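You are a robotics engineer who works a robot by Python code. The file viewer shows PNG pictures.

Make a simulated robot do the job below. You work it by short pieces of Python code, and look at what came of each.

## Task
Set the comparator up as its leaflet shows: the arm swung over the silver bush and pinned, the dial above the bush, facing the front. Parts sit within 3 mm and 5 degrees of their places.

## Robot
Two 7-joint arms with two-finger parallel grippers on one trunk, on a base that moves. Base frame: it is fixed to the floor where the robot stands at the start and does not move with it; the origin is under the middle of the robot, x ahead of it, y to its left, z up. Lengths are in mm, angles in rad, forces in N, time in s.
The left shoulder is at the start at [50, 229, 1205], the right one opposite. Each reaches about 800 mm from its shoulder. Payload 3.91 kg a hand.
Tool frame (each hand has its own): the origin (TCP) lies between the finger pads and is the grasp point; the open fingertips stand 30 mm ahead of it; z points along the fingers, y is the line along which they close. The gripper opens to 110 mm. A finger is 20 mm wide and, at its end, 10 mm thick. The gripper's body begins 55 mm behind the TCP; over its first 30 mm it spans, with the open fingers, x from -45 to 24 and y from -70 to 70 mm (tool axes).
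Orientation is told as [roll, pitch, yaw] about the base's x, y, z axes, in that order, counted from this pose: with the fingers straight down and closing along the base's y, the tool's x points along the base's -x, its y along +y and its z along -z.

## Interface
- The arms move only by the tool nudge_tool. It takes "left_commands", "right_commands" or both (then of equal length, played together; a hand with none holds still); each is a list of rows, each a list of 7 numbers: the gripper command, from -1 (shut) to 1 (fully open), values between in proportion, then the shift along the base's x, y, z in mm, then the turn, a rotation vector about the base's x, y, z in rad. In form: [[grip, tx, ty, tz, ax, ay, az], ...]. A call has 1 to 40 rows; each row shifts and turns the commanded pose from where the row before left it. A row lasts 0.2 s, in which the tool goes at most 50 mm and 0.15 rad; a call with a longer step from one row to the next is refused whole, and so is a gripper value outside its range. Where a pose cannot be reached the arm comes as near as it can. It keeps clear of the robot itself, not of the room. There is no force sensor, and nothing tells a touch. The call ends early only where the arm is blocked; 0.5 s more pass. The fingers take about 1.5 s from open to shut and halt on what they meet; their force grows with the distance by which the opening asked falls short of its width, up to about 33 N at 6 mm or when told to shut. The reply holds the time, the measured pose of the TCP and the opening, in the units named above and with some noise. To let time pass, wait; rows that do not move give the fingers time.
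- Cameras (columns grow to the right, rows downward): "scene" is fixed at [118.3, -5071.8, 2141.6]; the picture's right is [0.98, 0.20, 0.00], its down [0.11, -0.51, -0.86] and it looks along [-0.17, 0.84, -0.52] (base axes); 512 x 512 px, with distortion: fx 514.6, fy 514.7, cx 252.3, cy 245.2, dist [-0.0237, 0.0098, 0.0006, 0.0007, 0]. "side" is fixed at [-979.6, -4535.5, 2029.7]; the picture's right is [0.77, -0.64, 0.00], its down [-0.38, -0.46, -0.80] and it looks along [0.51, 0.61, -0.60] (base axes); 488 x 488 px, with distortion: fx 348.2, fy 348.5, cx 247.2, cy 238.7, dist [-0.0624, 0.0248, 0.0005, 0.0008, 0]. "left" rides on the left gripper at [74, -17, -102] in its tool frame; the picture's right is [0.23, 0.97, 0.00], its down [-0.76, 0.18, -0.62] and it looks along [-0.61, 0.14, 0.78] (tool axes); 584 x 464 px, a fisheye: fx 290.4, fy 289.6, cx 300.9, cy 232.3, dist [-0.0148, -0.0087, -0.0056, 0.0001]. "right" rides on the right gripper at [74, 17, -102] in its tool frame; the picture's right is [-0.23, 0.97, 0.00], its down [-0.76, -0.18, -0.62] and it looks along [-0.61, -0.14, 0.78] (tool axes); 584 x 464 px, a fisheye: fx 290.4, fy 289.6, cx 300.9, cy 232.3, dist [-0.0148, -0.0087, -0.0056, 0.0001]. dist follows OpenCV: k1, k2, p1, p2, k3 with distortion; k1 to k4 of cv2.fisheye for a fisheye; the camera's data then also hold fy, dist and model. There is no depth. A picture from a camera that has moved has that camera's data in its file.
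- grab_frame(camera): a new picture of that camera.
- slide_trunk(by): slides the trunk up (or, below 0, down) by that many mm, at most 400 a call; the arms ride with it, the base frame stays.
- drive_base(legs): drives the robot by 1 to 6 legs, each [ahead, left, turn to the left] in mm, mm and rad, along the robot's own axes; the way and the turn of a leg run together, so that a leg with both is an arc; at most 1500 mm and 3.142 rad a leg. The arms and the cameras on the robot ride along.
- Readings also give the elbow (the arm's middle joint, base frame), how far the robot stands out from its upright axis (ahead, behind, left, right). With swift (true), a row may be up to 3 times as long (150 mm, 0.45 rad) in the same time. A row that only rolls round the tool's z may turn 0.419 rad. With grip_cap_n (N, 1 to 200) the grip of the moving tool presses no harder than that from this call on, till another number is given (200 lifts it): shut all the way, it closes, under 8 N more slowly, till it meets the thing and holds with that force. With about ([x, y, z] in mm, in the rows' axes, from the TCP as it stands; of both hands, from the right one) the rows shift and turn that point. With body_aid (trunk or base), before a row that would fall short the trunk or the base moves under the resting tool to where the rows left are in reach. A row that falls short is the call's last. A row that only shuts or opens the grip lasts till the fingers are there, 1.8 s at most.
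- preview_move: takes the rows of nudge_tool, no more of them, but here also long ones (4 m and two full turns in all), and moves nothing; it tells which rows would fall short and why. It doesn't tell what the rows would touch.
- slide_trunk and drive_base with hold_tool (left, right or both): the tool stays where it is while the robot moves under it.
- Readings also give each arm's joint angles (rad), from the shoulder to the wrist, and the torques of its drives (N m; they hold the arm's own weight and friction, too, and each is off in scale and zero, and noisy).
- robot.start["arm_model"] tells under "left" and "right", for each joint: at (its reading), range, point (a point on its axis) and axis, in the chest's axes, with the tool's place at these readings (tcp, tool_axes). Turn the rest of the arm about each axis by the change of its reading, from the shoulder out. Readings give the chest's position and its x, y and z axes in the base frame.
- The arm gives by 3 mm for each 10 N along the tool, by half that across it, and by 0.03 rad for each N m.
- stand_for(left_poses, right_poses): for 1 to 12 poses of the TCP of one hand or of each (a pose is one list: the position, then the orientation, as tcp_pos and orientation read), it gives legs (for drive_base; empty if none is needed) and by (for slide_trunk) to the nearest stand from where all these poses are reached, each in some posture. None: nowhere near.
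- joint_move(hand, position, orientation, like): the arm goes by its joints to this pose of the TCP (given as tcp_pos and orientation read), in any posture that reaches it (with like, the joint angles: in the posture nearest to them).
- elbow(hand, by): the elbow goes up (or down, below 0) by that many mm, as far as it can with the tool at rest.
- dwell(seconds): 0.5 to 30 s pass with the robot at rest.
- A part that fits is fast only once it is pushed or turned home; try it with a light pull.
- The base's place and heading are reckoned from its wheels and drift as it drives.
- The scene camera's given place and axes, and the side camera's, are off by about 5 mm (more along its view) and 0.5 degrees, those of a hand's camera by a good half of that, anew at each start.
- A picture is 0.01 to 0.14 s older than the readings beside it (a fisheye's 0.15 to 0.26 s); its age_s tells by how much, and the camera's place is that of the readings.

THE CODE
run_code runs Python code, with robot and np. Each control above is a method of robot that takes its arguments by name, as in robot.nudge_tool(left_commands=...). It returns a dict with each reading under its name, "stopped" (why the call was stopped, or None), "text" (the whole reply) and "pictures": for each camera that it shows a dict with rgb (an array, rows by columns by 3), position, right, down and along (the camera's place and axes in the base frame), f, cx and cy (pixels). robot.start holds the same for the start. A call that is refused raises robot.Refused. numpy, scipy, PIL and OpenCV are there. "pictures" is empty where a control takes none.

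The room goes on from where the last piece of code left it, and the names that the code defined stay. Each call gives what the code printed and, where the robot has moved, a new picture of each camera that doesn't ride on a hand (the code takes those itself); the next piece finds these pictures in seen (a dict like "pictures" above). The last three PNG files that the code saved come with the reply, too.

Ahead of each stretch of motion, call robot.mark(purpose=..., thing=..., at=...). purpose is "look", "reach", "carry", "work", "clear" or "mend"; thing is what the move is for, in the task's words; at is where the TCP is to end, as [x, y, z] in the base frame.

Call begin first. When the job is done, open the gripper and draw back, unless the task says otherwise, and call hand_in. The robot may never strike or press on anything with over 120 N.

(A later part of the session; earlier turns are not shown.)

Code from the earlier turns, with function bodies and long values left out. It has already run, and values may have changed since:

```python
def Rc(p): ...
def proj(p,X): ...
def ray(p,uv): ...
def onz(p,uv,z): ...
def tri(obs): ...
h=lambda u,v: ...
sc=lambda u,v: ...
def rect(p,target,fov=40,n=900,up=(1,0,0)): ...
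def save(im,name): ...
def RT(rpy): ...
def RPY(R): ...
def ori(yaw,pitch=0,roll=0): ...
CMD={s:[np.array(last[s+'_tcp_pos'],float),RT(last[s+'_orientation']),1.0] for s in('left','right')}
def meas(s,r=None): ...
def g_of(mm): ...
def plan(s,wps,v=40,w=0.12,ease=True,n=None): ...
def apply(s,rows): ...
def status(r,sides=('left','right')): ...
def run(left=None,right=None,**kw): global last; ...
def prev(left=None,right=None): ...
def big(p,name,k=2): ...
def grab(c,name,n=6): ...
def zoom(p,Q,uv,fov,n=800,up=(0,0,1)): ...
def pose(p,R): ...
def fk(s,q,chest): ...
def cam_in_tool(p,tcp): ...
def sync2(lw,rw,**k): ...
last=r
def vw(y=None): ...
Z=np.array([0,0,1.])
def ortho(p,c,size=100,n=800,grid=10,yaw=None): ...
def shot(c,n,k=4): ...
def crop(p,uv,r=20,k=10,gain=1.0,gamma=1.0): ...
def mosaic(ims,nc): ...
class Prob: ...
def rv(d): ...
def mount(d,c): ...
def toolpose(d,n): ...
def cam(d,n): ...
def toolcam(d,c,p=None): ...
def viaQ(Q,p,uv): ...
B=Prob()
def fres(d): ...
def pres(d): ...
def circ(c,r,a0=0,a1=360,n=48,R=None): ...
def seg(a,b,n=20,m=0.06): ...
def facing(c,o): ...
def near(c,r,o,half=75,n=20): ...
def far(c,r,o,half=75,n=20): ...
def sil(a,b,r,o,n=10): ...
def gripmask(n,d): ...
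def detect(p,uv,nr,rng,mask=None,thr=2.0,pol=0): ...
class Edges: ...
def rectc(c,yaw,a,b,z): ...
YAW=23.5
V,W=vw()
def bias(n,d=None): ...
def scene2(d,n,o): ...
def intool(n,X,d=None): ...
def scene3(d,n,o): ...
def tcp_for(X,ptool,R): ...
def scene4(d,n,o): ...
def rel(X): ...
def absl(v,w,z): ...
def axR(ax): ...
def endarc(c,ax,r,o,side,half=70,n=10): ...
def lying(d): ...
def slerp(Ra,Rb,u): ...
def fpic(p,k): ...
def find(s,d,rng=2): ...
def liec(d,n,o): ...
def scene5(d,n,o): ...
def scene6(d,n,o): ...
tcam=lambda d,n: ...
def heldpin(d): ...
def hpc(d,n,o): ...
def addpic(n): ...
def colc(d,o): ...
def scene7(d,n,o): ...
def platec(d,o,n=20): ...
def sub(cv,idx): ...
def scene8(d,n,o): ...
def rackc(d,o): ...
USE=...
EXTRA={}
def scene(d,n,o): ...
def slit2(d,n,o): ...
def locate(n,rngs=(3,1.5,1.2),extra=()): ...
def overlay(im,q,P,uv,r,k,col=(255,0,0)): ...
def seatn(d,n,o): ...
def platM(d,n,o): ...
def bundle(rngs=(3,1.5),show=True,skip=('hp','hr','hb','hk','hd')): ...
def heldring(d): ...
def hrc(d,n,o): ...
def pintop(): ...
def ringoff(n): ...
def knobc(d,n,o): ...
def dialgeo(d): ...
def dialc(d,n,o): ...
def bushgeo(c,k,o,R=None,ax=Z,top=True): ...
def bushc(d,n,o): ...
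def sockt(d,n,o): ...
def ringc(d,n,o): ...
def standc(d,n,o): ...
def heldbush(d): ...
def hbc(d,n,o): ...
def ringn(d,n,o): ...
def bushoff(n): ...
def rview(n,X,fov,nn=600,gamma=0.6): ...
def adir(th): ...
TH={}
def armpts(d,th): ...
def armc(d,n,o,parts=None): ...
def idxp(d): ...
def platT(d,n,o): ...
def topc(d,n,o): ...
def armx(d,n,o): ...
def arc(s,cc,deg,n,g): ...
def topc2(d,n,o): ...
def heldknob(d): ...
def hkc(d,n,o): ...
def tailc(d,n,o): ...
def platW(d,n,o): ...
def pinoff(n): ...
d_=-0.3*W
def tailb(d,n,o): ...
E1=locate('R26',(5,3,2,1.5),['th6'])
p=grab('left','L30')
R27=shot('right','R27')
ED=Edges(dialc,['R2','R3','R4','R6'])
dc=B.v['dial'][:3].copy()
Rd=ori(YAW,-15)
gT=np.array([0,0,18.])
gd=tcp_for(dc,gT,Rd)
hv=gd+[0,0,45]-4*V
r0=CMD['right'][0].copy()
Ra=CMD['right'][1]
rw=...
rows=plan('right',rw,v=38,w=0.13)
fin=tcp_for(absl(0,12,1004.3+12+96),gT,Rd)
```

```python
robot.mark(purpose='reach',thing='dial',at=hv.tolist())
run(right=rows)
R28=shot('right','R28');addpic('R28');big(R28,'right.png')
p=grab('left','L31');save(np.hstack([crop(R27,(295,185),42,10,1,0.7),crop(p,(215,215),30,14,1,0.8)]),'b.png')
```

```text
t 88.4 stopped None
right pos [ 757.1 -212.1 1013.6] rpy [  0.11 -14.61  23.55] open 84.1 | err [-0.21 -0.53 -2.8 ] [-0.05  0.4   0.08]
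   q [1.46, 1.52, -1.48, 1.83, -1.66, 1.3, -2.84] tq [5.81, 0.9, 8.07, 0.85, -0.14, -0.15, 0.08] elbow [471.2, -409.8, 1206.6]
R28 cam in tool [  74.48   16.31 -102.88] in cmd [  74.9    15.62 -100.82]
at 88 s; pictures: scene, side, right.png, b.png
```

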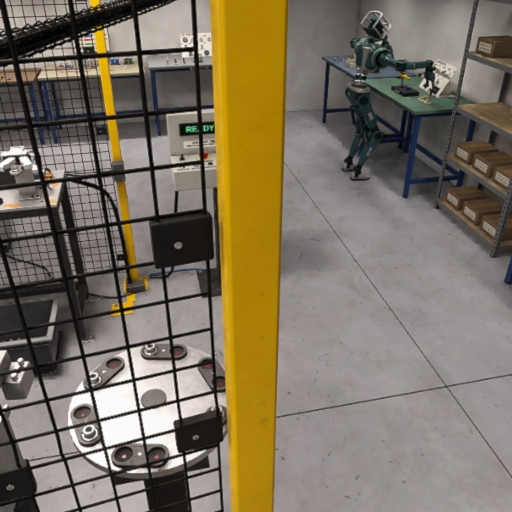

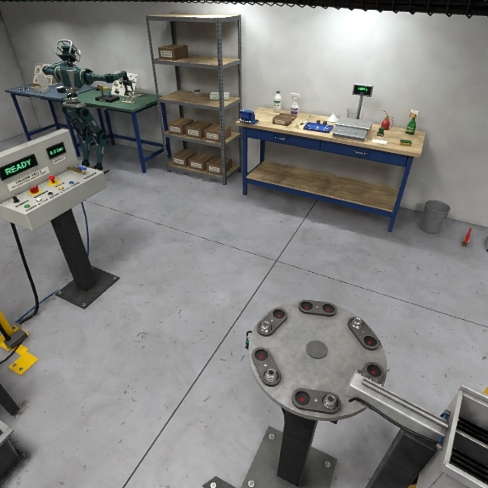

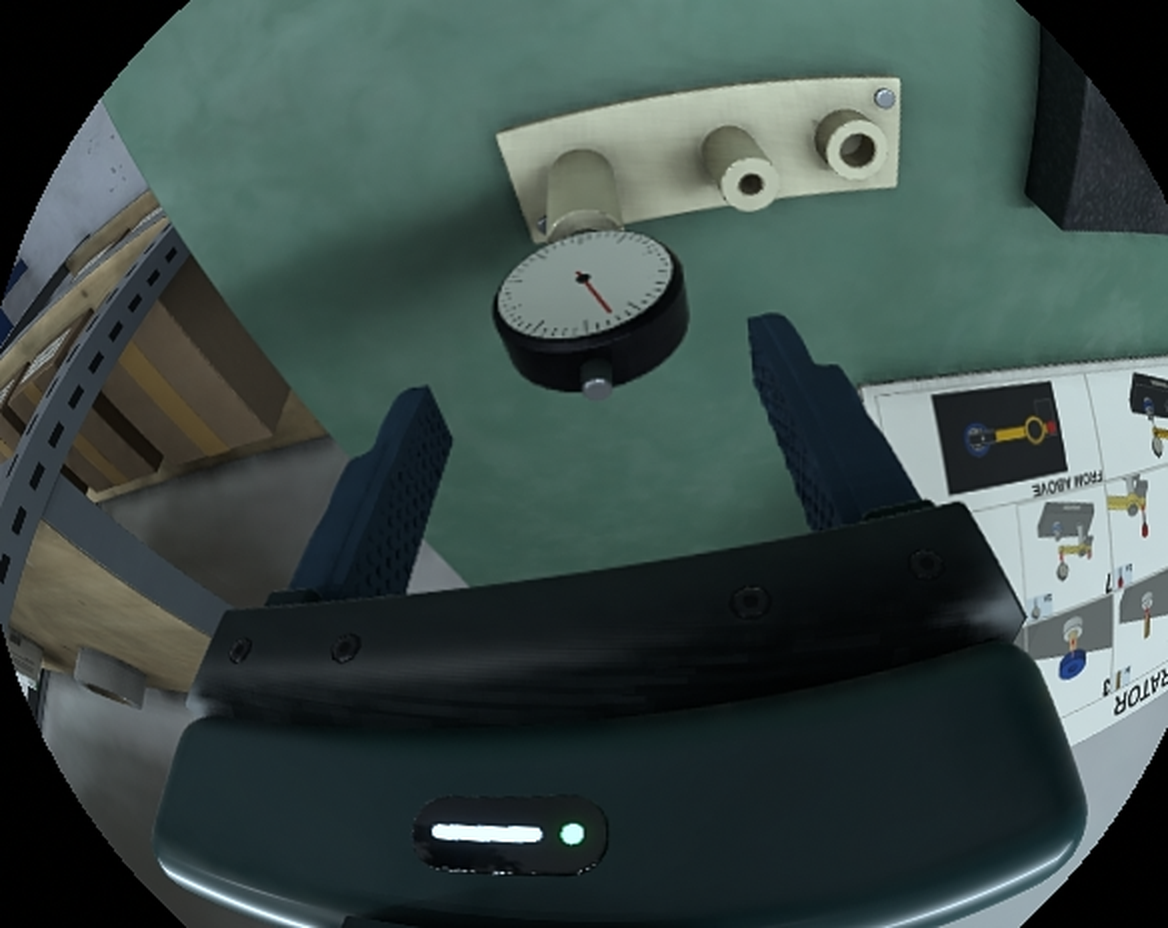

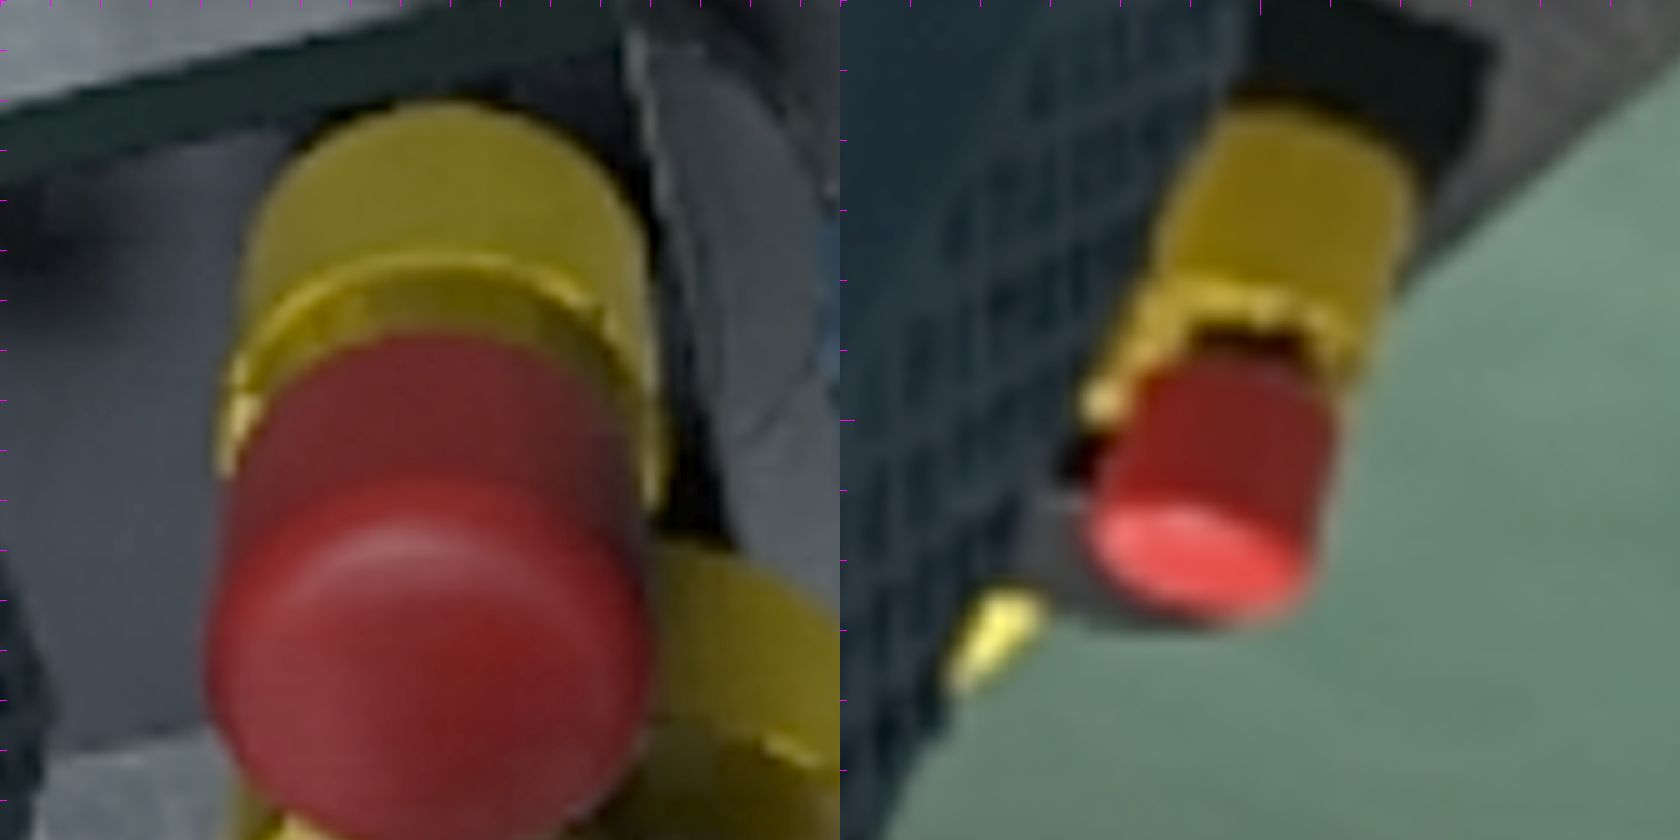

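```python
def dialf(d,n,o):
    C=dialc(d,n,o);c,nn,r,t=dialgeo(d);C['back']=endarc(c-nn*(t-1),nn,r,o,1,60,16)+({'w':.6},);return C
EXTRA['dial']=dialf;USE['R28']='rack sockt dial'
E1=locate('R28',(5,3,2,1.5));print('dial in tool',intool('R28',dc))
save(E1.draw(B.v,'R28',(330,130),125,4,0.7),'a.png')
t=tcp_for(dc,gT,CMD['right'][1])-bias('R28')[0]
robot.mark(purpose='reach',thing='dial',at=t.tolist())
run(right=plan('right',[(t+[0,0,20],None,g_of(76)),(t,None,g_of(76))],v=12))
R29=shot('right','R29');addpic('R29');USE['R29']='rack sockt dial'
E1=locate('R29',(5,3,2,1.5));print('dial in tool',intool('R29',dc))
save(E1.draw(B.v,'R29',(300,160),100,5,0.7),'b.png')
```

```text
R28 rFLFR:10/-0.05/0.05 rFRBR:10/-0.19/0.19 rBRBL:9/+0.16/0.16 rBLFL:10/+0.43/0.43 sockt:30/+0.03/0.13 face:40/+0.00/0.08 back:14/-0.06/0.29
R28 e [ 2.12 -0.09  1.01  0.16  0.14  0.06] +- [0.18 0.08 0.17 0.04 0.08 0.06] bias (array([ 1.65, -1.41, -0.91]), array([0.17, 0.47, 0.15]))
dial in tool [ 8.07  1.56 61.44]
t 89.9 stopped None
right pos [ 760.5 -210.7  972.1] rpy [  0.11 -14.61  23.55] open 76.3 | err [ 1.18 -2.14 -0.21] [-0.05  0.4   0.08]
   q [1.38, 1.5, -1.53, 1.8, -1.7, 1.18, -2.83] tq [5.56, 2.23, 7.73, 1.17, -0.03, -0.24, -0.01] elbow [478.6, -406.7, 1200.8]
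R29 cam in tool [  74.     17.55 -102.13] in cmd [  73.15   14.84 -102.41]
R29 rFLFR:10/-0.27/0.27 rFRBR:10/-0.20/0.20 rBRBL:8/+0.29/0.32 rBLFL:10/+0.51/0.51 sockt:30/+0.15/0.23 face:40/+0.13/0.14 back:11/-0.85/0.85
R29 e [ 0.93 -0.9   1.33  0.14  0.13  0.03] +- [0.13 0.05 0.11 0.03 0.07 0.06] bias (array([ 1.92, -2.47,  1.36]), array([0.1 , 0.47, 0.14]))
dial in tool [ 0.28  0.97 20.24]
at 90 s; pictures: scene, side, a.png, b.png
```

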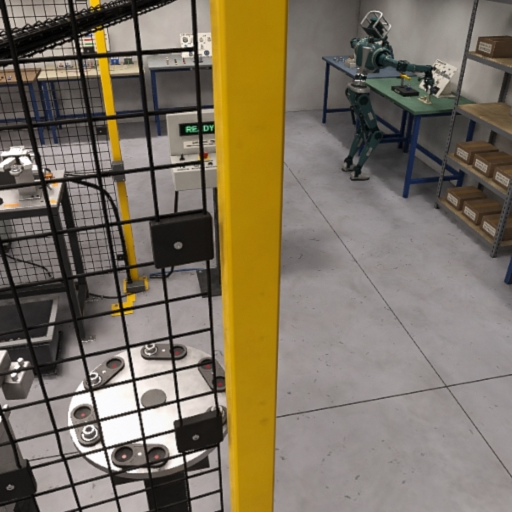

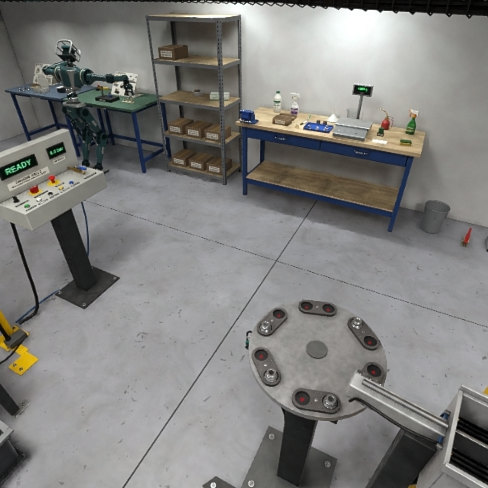

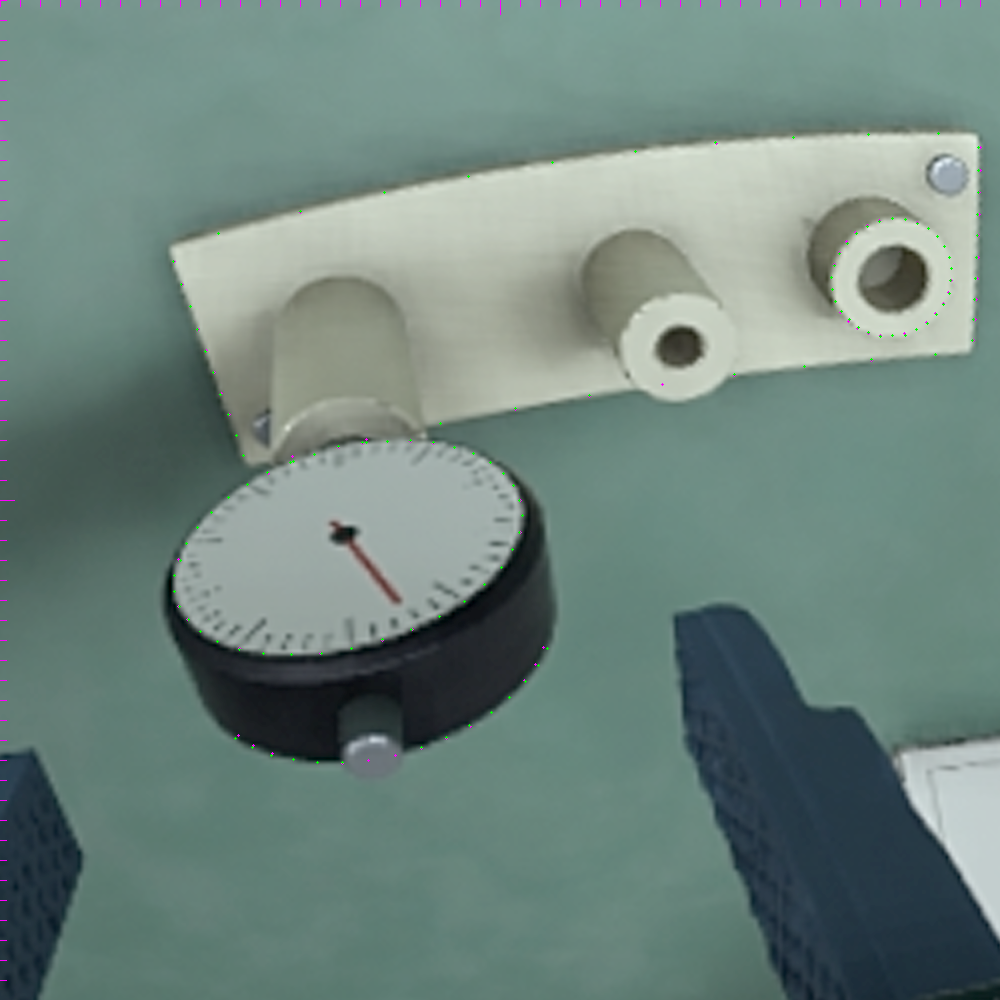

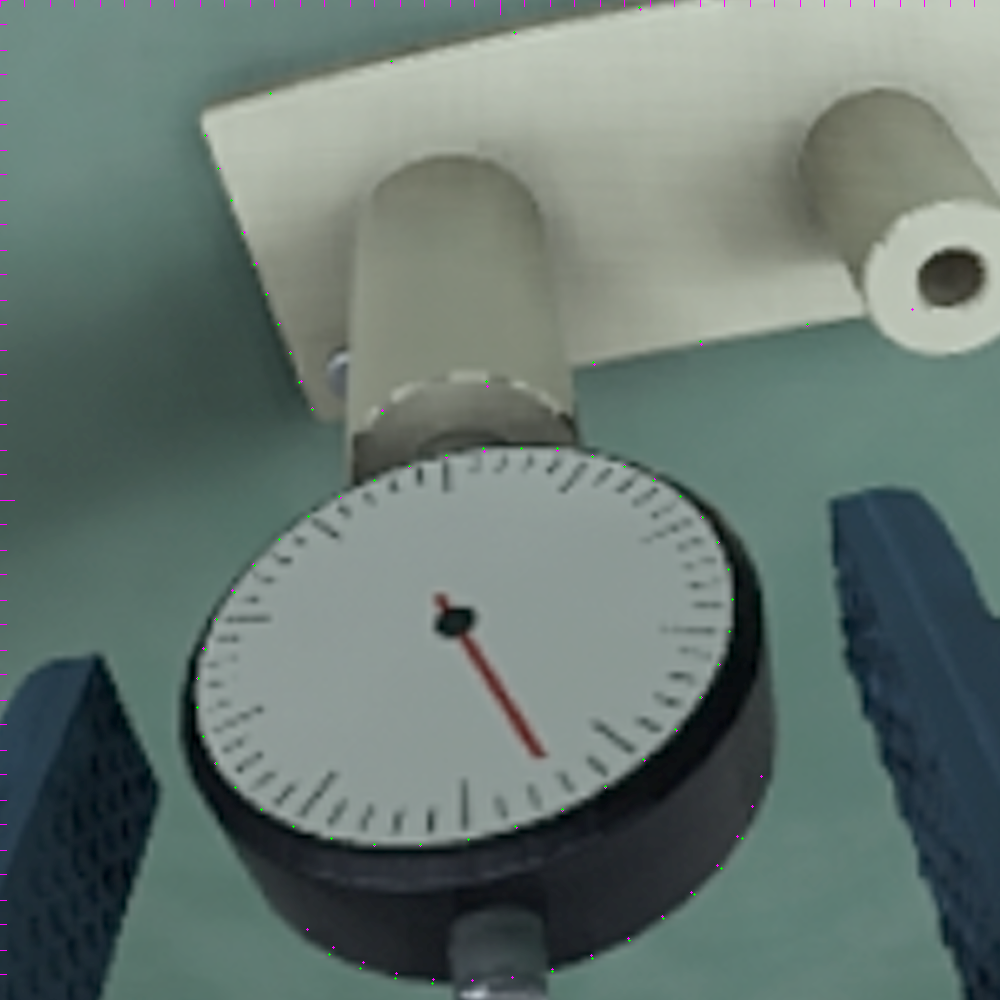

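```python
d_=CMD['right'][1]@np.array([1.5,0.7,1.5])
robot.mark(purpose='reach',thing='dial',at=(CMD['right'][0]+d_).tolist())
run(right=[[g_of(68),*d_,0,0,0],[-1,0,0,0,0,0,0],[-1,0,0,0,0,0,0]])
R30=shot('right','R30');addpic('R30')
if 50<last['right_opening']<60:
    robot.mark(purpose='carry',thing='dial',at=(CMD['right'][0]+[0,0,82]).tolist())
    run(right=[[-1,0,0,z,0,0,0] for z in(1.5,3,5,7,8,9,9,9,9,9,7.5,5)])
    R31=shot('right','R31');addpic('R31')
    save(np.hstack([crop(R30,(295,165),90,5,1,0.7),crop(R31,(295,165),90,5,1,0.7)]),'a.png');save(crop(R31,(295,125),35,14,1,0.8),'b.png')
```

```text
t 91.0 stopped None
right pos [ 759.  -209.1  970.6] rpy [  0.17 -15.13  23.66] open 56.9 | err [ 0.93 -0.76  0.13] [ 0.2  -0.05  0.21]
   q [1.38, 1.51, -1.53, 1.82, -1.7, 1.17, -2.82] tq [5.74, 2.31, 7.59, 1.8, -0.06, -0.16, 0.07] elbow [476.3, -407.2, 1197.5]
R30 cam in tool [  73.48   16.94 -102.68] in cmd [  73.19   15.28 -102.56]
t 93.8 stopped None
right pos [ 758.8 -209.3 1050.5] rpy [  0.17 -15.13  23.66] open 56.9 | err [ 0.73 -0.96 -1.97] [ 0.2  -0.05  0.21]
   q [1.48, 1.52, -1.39, 1.83, -1.63, 1.41, -2.84] tq [6.27, 1.18, 8.41, 1.17, -0.05, -0.29, -0.02] elbow [476.0, -410.3, 1207.1]
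R31 cam in tool [  74.38   18.5  -103.44] in cmd [  74.89   16.74 -101.36]
at 94 s; pictures: scene, side, a.png, b.png
```

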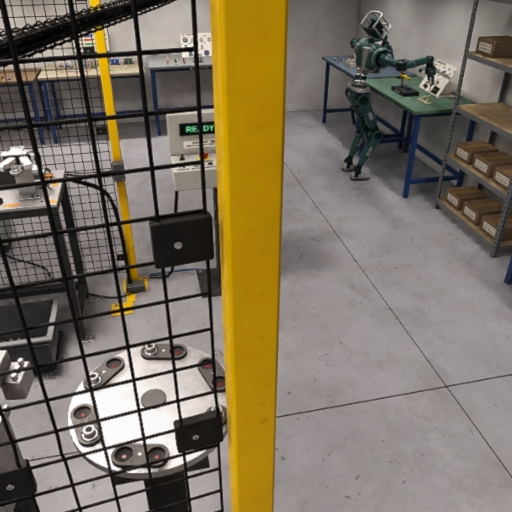

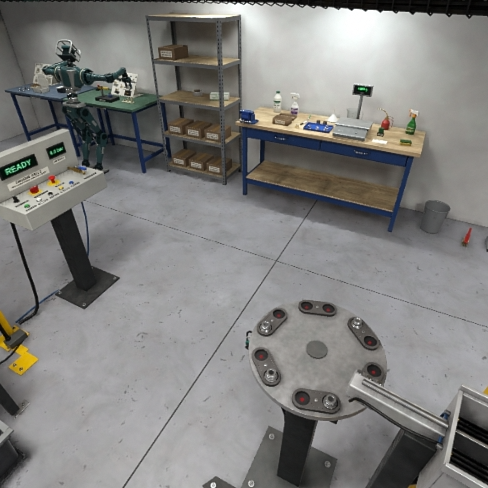

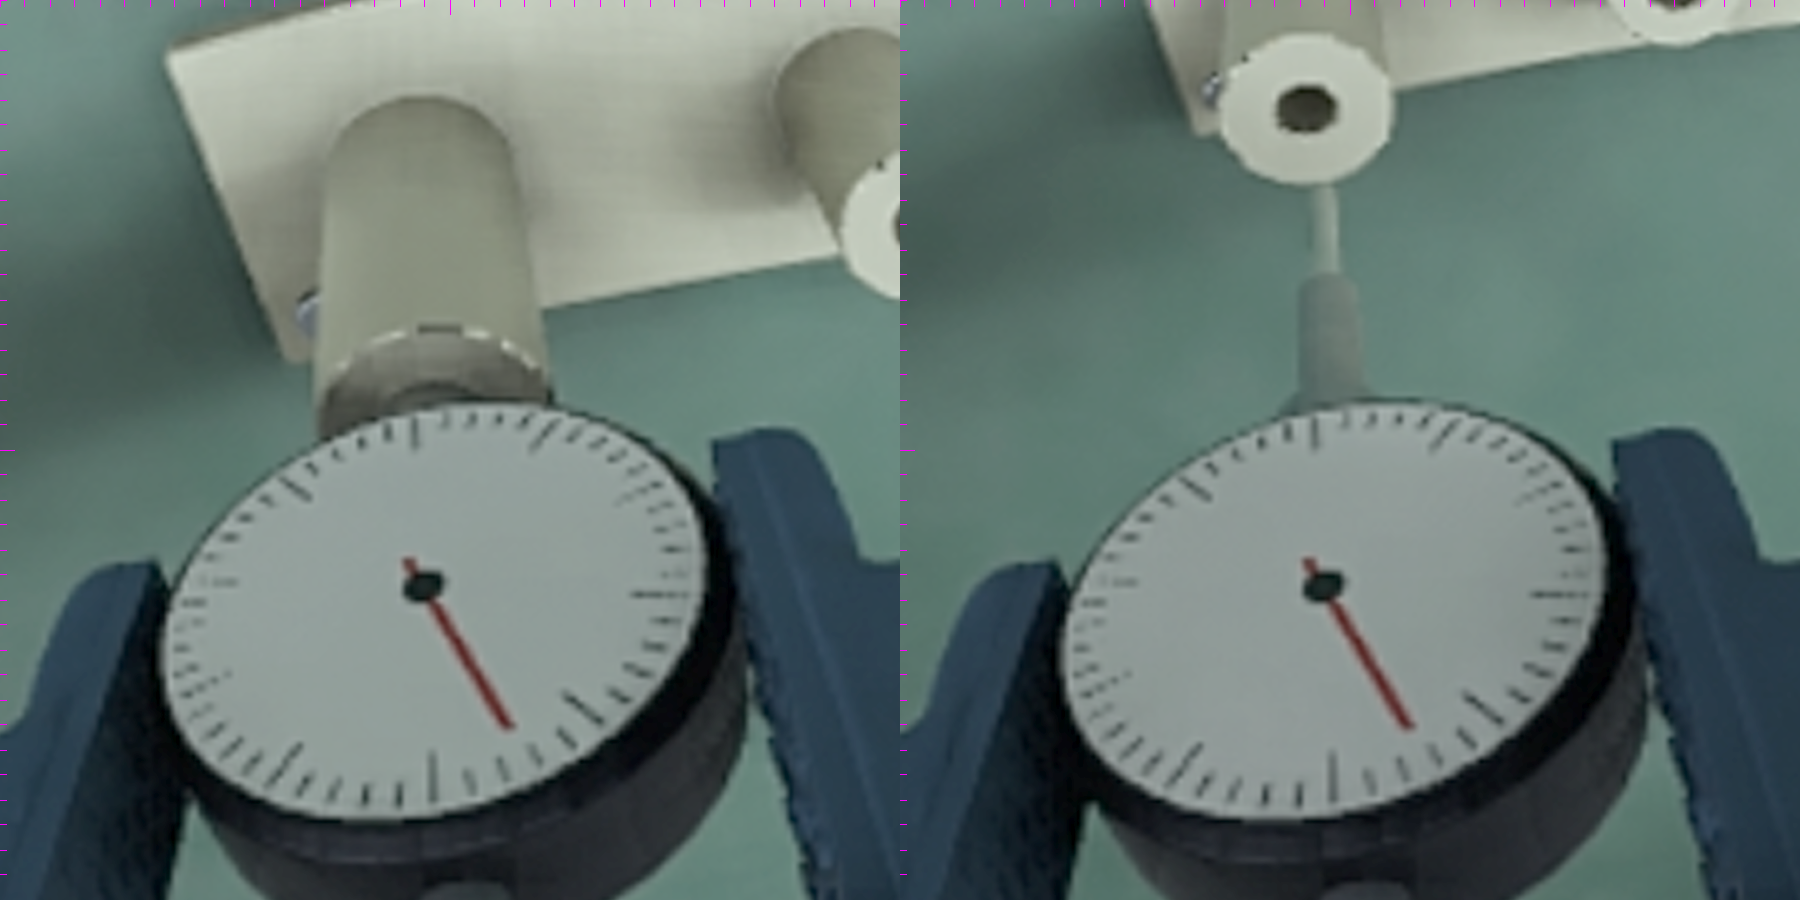

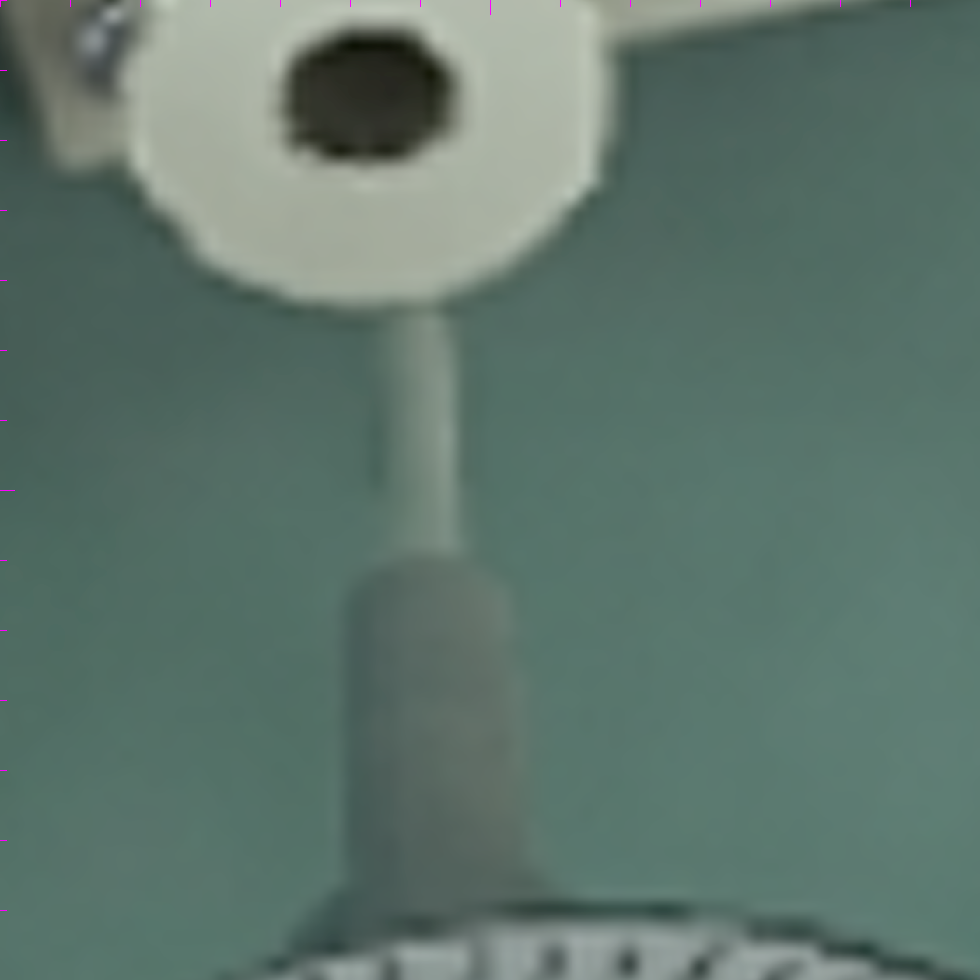

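```python
USE['R30']='rack sockt dial';locate('R30',(4,2,1.5));USE['R31']='rack sockt';locate('R31',(4,2,1.5))
B.add('dsock',[*dc[:2],916,13.5],[2,2,5,2])
def dsockc(d,n,o):
    s=d['dsock'];C={'dsb':near(np.r_[s[:2],d['rack'][5]],s[3],o,60,14)}
    if n=='R31':C['dst']=circ(s[:3],s[3],facing(s,o)+80,facing(s,o)+280,24);C['dsi']=circ(s[:3],4.6,n=14)
    else:C['dss']=sil(np.r_[s[:2],870],np.r_[s[:2],905],s[3],o,8)
    return C
EXTRA['dsock']=dsockc
for n in('R28','R29','R30','R31'):USE[n]+=' dsock'
ES=Edges(dsockc,['R28','R29','R30','R31','R3','R4'])
for rng in(5,3,1.5):ES.find(B.v,rng);B.solve(ES.res,['dsock'])
B.show();ES.report(B.v);print(rel(B.v['dsock'][:3]),rel(dc))
pt,Rt=toolpose(B.v,'R30');cT=Rt.T@(dc-pt);sT=Rt.T@(B.v['dsock'][:3]-pt);print(cT,sT,Rt.T@-Z)
RD0=Rt.T@np.c_[-V,-W,Z]     # dial axes in tool: normal, side, up
B.add('hd',[*cT,0,0,0,66,96],[.5,.5,.5,1,1,1,6,4])
def helddial(d):
    x=d['hd'];R=RD0@rv(x[3:6]);return x[:3],R
def hdc(d,n,o):
    c,R=helddial(d);nn,up=R[:,0],R[:,2];k=d['dial'];x=d['hd'];g=({'nomask':1,'thr':1},)
    C={'face':circ(c+nn*k[5],k[4]-1.3,n=60,R=axR(nn))+({'nomask':1},),'stem':sil(c-up*(x[6]-2),c-up*(x[6]-18),4,o,10)+g,'stend':endarc(c-up*x[6],up,3.5,o,1,45,7)+g}
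    return C
EHD=Edges(hdc,['R31'],tcam)
for rng in(4,2,1.5):EHD.find(B.v,rng);B.solve(EHD.res,['hd'])
B.show();EHD.report(B.v);c_,R_d=helddial(B.v);print('axis miss at socket top',sT-(c_+R_d[:,2]*((sT-c_)@R_d[:,2])))
im=EHD.draw(B.v,'R31',(292,140),45,11,0.8)
for l_ in(85,90,95,100):overlay(im,tcam(B.v,'R31'),circ(c_-R_d[:,2]*l_,1.0,n=12,R=R_d)[0],(292,140),45,11)
save(im,'a.png')
```

```text
R30 rFLFR:10/-0.12/0.12 rFRBR:10/-0.20/0.20 rBRBL:7/+0.28/0.28 rBLFL:10/+0.58/0.58 sockt:28/+0.15/0.28 face:33/+0.07/0.17 back:9/-0.86/0.86
R30 e [ 0.13 -0.92 -1.6   0.12  0.12  0.11] +- [0.14 0.07 0.12 0.04 0.08 0.06] bias (array([ 1.54, -2.16, -0.64]), array([0.18, 0.02, 0.11]))
R31 rFLFR:10/+0.09/0.09 rFRBR:10/-0.14/0.14 rBRBL:8/+0.02/0.07 rBLFL:10/+0.37/0.37 sockt:30/+0.09/0.15
R31 e [ 1.42 -0.51 -0.7   0.09 -0.01 -0.04] +- [0.4  0.4  0.31 0.1  0.11 0.1 ] bias (array([ 0.98, -0.67, -1.33]), array([ 0.21, -0.11,  0.08]))
dsock [ 765.39 -208.06  916.43   13.97] +- [0.05 0.03 0.19 0.03]
R28 dsb:14/+0.07/0.11 dss:16/-0.23/0.23
R29 dsb:14/+0.04/0.13 dss:16/-0.26/0.26
R30 dsb:14/+0.18/0.18 dss:15/-0.18/0.25
R31 dsb:14/+0.03/0.12 dst:24/+0.00/0.10 dsi:14/-0.10/0.17
R3 dsb:14/+0.48/0.48 dss:14/-0.16/0.29
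R4 dsb:13/+0.50/0.50 dss:15/-0.25/0.38
[  39.98 -313.62  916.43] [  39.82 -313.61  954.01]
[-1.8  -0.11 16.87] [ 7.81 -0.23 53.19] [ 0.26 -0.    0.97]
hd [-1.93 -0.09 17.05  0.11  0.12 -0.09 63.86 96.  ] +- [0.09 0.05 0.18 0.08 0.15 0.16 0.31 4.  ]
R31 face:60/-0.00/0.08 stem:20/+0.12/0.23 stend:7/-0.01/0.16
axis miss at socket top [ 0.09  0.04 -0.02]
at 94 s; pictures: a.png
```

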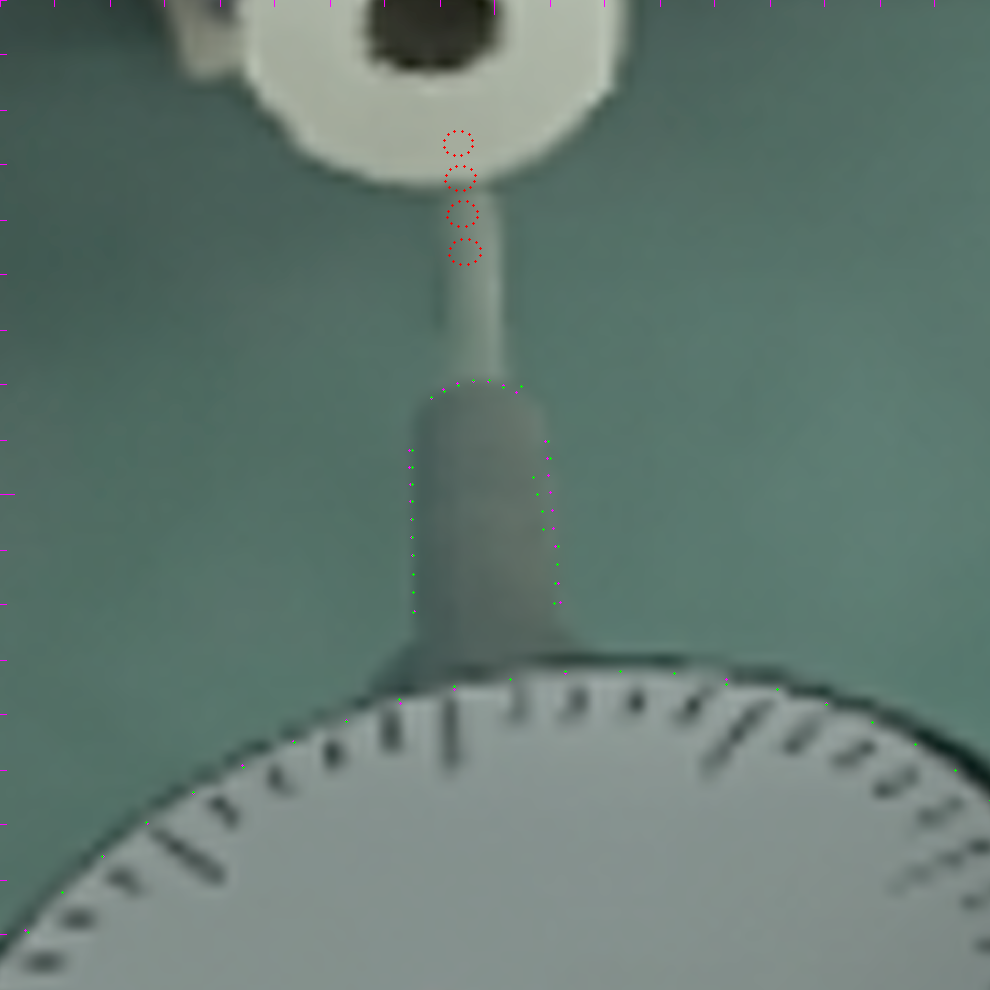

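```python
B.v['hd'][7]=93.7;c_,R_d=helddial(B.v);tipT=c_-R_d[:,2]*93.7
ta,ti,c,u=armpts(B.v,-0.3)
Rc_=CMD['right'][1];print(Rc_@R_d)
hv=tcp_for(ti+[0,0,12],tipT,Rc_)-np.array([0.5,-2.2,0]);r0=CMD['right'][0].copy();print(rel(r0),rel(hv))
rw=[(r0+[0,0,22]+18*W,None,-1),(hv+[0,0,4]+22*V-170*W,None,-1),(hv+[0,0,14]+3*V-35*W,None,-1),(hv,None,-1)]
robot.mark(purpose='carry',thing='dial',at=hv.tolist())
run(right=plan('right',rw,v=28))
R32=shot('right','R32');addpic('R32');big(R32,'right.png');save(crop(R32,(292,120),45,11,1,0.8),'a.png')
```

```text
[[-0.92  0.4  -0.  ]
 [-0.4  -0.92  0.  ]
 [-0.    0.    1.  ]]
[  33.15 -310.96 1052.47] [  -6.41   14.79 1125.75]
t 97.2 stopped None
right pos [ 594.2   72.1 1123.2] rpy [  0.06 -15.13  23.66] open 56.9 | err [ 2.3  -2.52 -2.55] [ 0.1  -0.09  0.18]
   q [1.71, 0.77, -1.34, 2.19, -1.56, 1.73, -1.74] tq [8.35, -0.08, 7.08, -0.55, -0.3, -0.12, 0.02] elbow [612.8, -235.8, 1242.4]
R32 cam in tool [  72.46   17.72 -102.75] in cmd [ 72.32  14.11 -99.87]
at 97 s; pictures: scene, side, right.png, a.png
```

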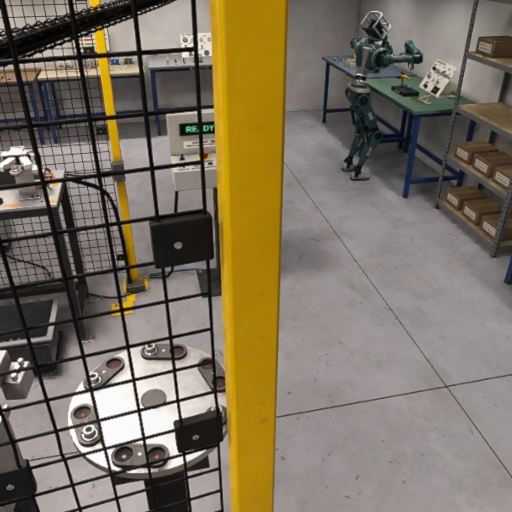

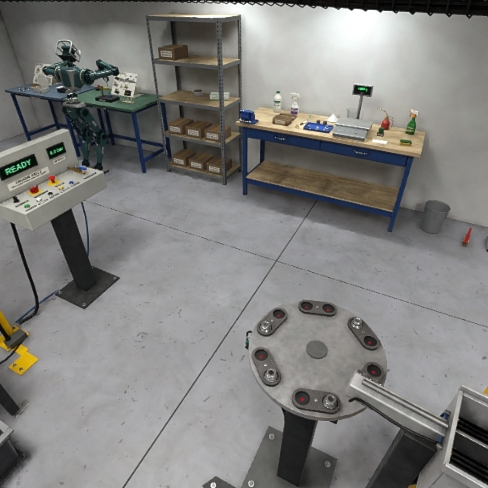

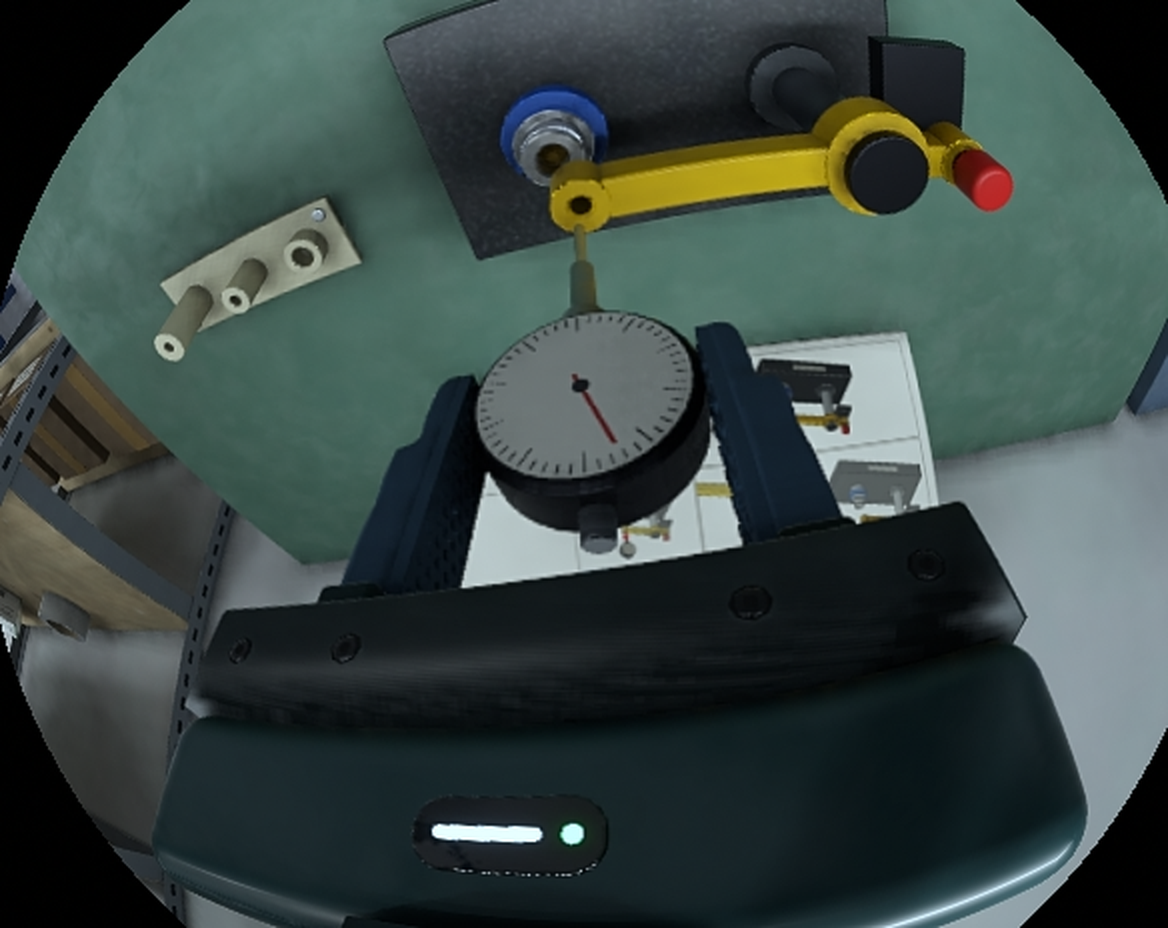

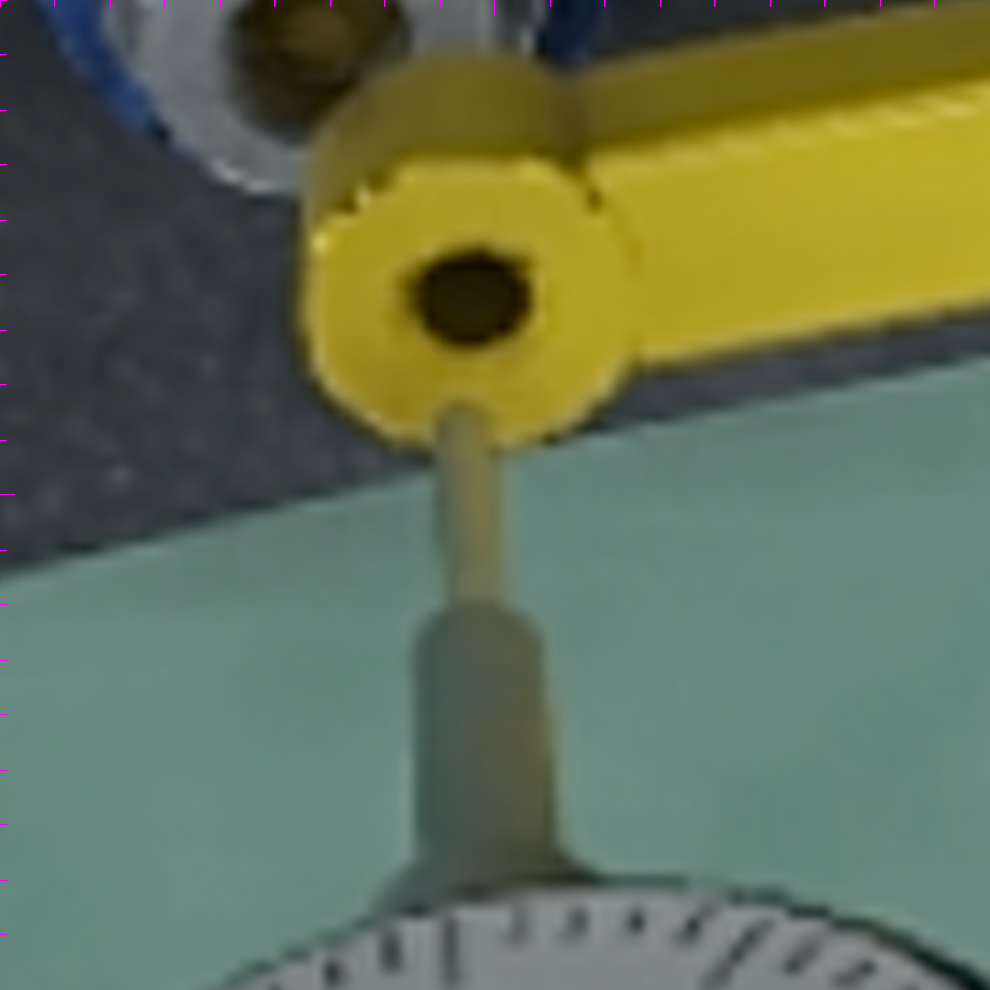

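```python
import inspect
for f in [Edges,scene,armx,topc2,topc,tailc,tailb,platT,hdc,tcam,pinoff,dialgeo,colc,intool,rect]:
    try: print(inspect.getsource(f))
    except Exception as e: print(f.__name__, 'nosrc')
print({k:B.v[k] for k in ['arm','col','th6','hd']}, tipT)
big(R32,'r32.png')
```

```text
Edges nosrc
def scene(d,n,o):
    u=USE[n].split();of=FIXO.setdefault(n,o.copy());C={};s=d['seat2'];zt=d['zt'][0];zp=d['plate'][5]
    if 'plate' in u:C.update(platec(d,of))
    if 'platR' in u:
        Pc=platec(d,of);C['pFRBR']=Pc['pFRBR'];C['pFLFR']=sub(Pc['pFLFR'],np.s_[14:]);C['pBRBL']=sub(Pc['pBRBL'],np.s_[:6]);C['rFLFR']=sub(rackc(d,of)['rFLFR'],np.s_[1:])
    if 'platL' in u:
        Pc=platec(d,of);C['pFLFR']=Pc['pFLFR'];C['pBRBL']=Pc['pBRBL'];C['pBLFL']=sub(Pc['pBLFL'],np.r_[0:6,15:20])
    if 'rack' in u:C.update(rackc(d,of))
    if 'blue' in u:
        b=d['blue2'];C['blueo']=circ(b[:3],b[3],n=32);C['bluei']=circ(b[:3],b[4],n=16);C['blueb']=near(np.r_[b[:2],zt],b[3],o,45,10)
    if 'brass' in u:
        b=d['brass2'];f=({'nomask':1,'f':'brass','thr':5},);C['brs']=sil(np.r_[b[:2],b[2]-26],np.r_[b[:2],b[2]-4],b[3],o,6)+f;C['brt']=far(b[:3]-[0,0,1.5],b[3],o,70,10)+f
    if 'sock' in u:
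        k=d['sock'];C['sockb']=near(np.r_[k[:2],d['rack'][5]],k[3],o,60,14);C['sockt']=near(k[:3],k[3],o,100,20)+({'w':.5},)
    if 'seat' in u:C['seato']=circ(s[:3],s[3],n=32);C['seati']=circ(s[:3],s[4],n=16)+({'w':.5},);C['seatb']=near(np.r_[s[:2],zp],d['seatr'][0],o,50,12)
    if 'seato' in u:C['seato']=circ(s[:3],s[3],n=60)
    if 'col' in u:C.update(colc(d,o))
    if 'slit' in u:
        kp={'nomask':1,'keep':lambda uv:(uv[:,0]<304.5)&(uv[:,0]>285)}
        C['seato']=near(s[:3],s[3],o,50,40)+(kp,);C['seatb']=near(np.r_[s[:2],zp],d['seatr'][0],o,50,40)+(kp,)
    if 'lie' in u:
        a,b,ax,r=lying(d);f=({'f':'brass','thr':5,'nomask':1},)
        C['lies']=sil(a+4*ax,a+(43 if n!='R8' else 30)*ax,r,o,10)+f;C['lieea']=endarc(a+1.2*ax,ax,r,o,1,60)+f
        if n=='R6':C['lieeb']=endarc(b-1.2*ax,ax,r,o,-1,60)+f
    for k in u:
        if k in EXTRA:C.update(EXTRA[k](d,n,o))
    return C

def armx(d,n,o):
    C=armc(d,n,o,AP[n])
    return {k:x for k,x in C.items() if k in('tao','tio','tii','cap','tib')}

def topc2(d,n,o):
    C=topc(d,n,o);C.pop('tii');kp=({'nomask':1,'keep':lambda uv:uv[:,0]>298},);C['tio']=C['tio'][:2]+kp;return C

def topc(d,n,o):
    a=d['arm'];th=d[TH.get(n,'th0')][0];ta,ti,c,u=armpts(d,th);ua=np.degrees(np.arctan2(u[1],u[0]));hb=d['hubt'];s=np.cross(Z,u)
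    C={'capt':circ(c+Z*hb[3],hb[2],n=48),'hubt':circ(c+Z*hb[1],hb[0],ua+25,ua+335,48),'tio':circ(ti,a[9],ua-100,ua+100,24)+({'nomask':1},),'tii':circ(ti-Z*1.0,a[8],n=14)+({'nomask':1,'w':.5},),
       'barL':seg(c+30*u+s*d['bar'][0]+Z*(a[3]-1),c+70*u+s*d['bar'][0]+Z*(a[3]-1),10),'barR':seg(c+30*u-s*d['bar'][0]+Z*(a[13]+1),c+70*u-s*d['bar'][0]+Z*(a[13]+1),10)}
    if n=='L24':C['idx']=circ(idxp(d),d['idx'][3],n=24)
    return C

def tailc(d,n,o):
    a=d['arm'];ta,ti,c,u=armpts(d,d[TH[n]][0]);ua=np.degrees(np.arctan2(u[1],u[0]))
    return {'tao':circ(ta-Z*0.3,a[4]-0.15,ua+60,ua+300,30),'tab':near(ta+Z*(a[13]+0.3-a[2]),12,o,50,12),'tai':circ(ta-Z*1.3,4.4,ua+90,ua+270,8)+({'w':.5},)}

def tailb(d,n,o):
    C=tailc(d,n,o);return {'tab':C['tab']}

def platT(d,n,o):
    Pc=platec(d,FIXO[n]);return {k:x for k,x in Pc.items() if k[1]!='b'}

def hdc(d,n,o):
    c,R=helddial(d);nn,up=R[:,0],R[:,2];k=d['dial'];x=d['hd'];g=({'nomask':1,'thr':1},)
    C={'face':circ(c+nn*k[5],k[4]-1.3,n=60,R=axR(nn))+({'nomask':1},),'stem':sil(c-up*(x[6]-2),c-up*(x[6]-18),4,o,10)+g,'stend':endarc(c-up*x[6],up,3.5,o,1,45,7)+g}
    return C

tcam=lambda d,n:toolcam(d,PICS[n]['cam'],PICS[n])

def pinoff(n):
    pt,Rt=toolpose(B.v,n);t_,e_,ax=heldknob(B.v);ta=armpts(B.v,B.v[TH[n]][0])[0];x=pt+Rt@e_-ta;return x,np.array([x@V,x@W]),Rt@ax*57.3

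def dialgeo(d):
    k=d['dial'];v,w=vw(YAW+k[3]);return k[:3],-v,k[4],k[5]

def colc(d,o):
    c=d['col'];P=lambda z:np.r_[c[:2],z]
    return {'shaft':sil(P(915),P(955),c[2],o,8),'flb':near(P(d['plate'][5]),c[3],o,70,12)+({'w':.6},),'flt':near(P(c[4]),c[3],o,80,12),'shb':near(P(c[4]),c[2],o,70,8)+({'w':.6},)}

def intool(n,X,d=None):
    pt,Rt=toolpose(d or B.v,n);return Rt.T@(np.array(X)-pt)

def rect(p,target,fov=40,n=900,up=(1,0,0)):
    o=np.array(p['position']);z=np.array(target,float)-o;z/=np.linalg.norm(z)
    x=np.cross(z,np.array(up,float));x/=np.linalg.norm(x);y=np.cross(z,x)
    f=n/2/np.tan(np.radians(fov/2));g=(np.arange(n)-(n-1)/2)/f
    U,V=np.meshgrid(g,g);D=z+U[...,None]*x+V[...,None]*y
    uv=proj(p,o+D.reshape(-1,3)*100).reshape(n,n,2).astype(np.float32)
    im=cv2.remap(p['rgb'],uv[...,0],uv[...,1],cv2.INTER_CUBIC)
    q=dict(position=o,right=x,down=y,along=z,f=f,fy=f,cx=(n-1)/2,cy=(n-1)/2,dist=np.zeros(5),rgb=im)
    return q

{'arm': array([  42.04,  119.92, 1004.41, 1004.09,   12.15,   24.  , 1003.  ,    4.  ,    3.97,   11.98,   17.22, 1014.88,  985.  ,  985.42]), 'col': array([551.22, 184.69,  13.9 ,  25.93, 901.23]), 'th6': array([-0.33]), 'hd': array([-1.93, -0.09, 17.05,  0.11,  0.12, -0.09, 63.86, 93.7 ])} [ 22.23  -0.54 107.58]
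at 97 s; pictures: r32.png
```

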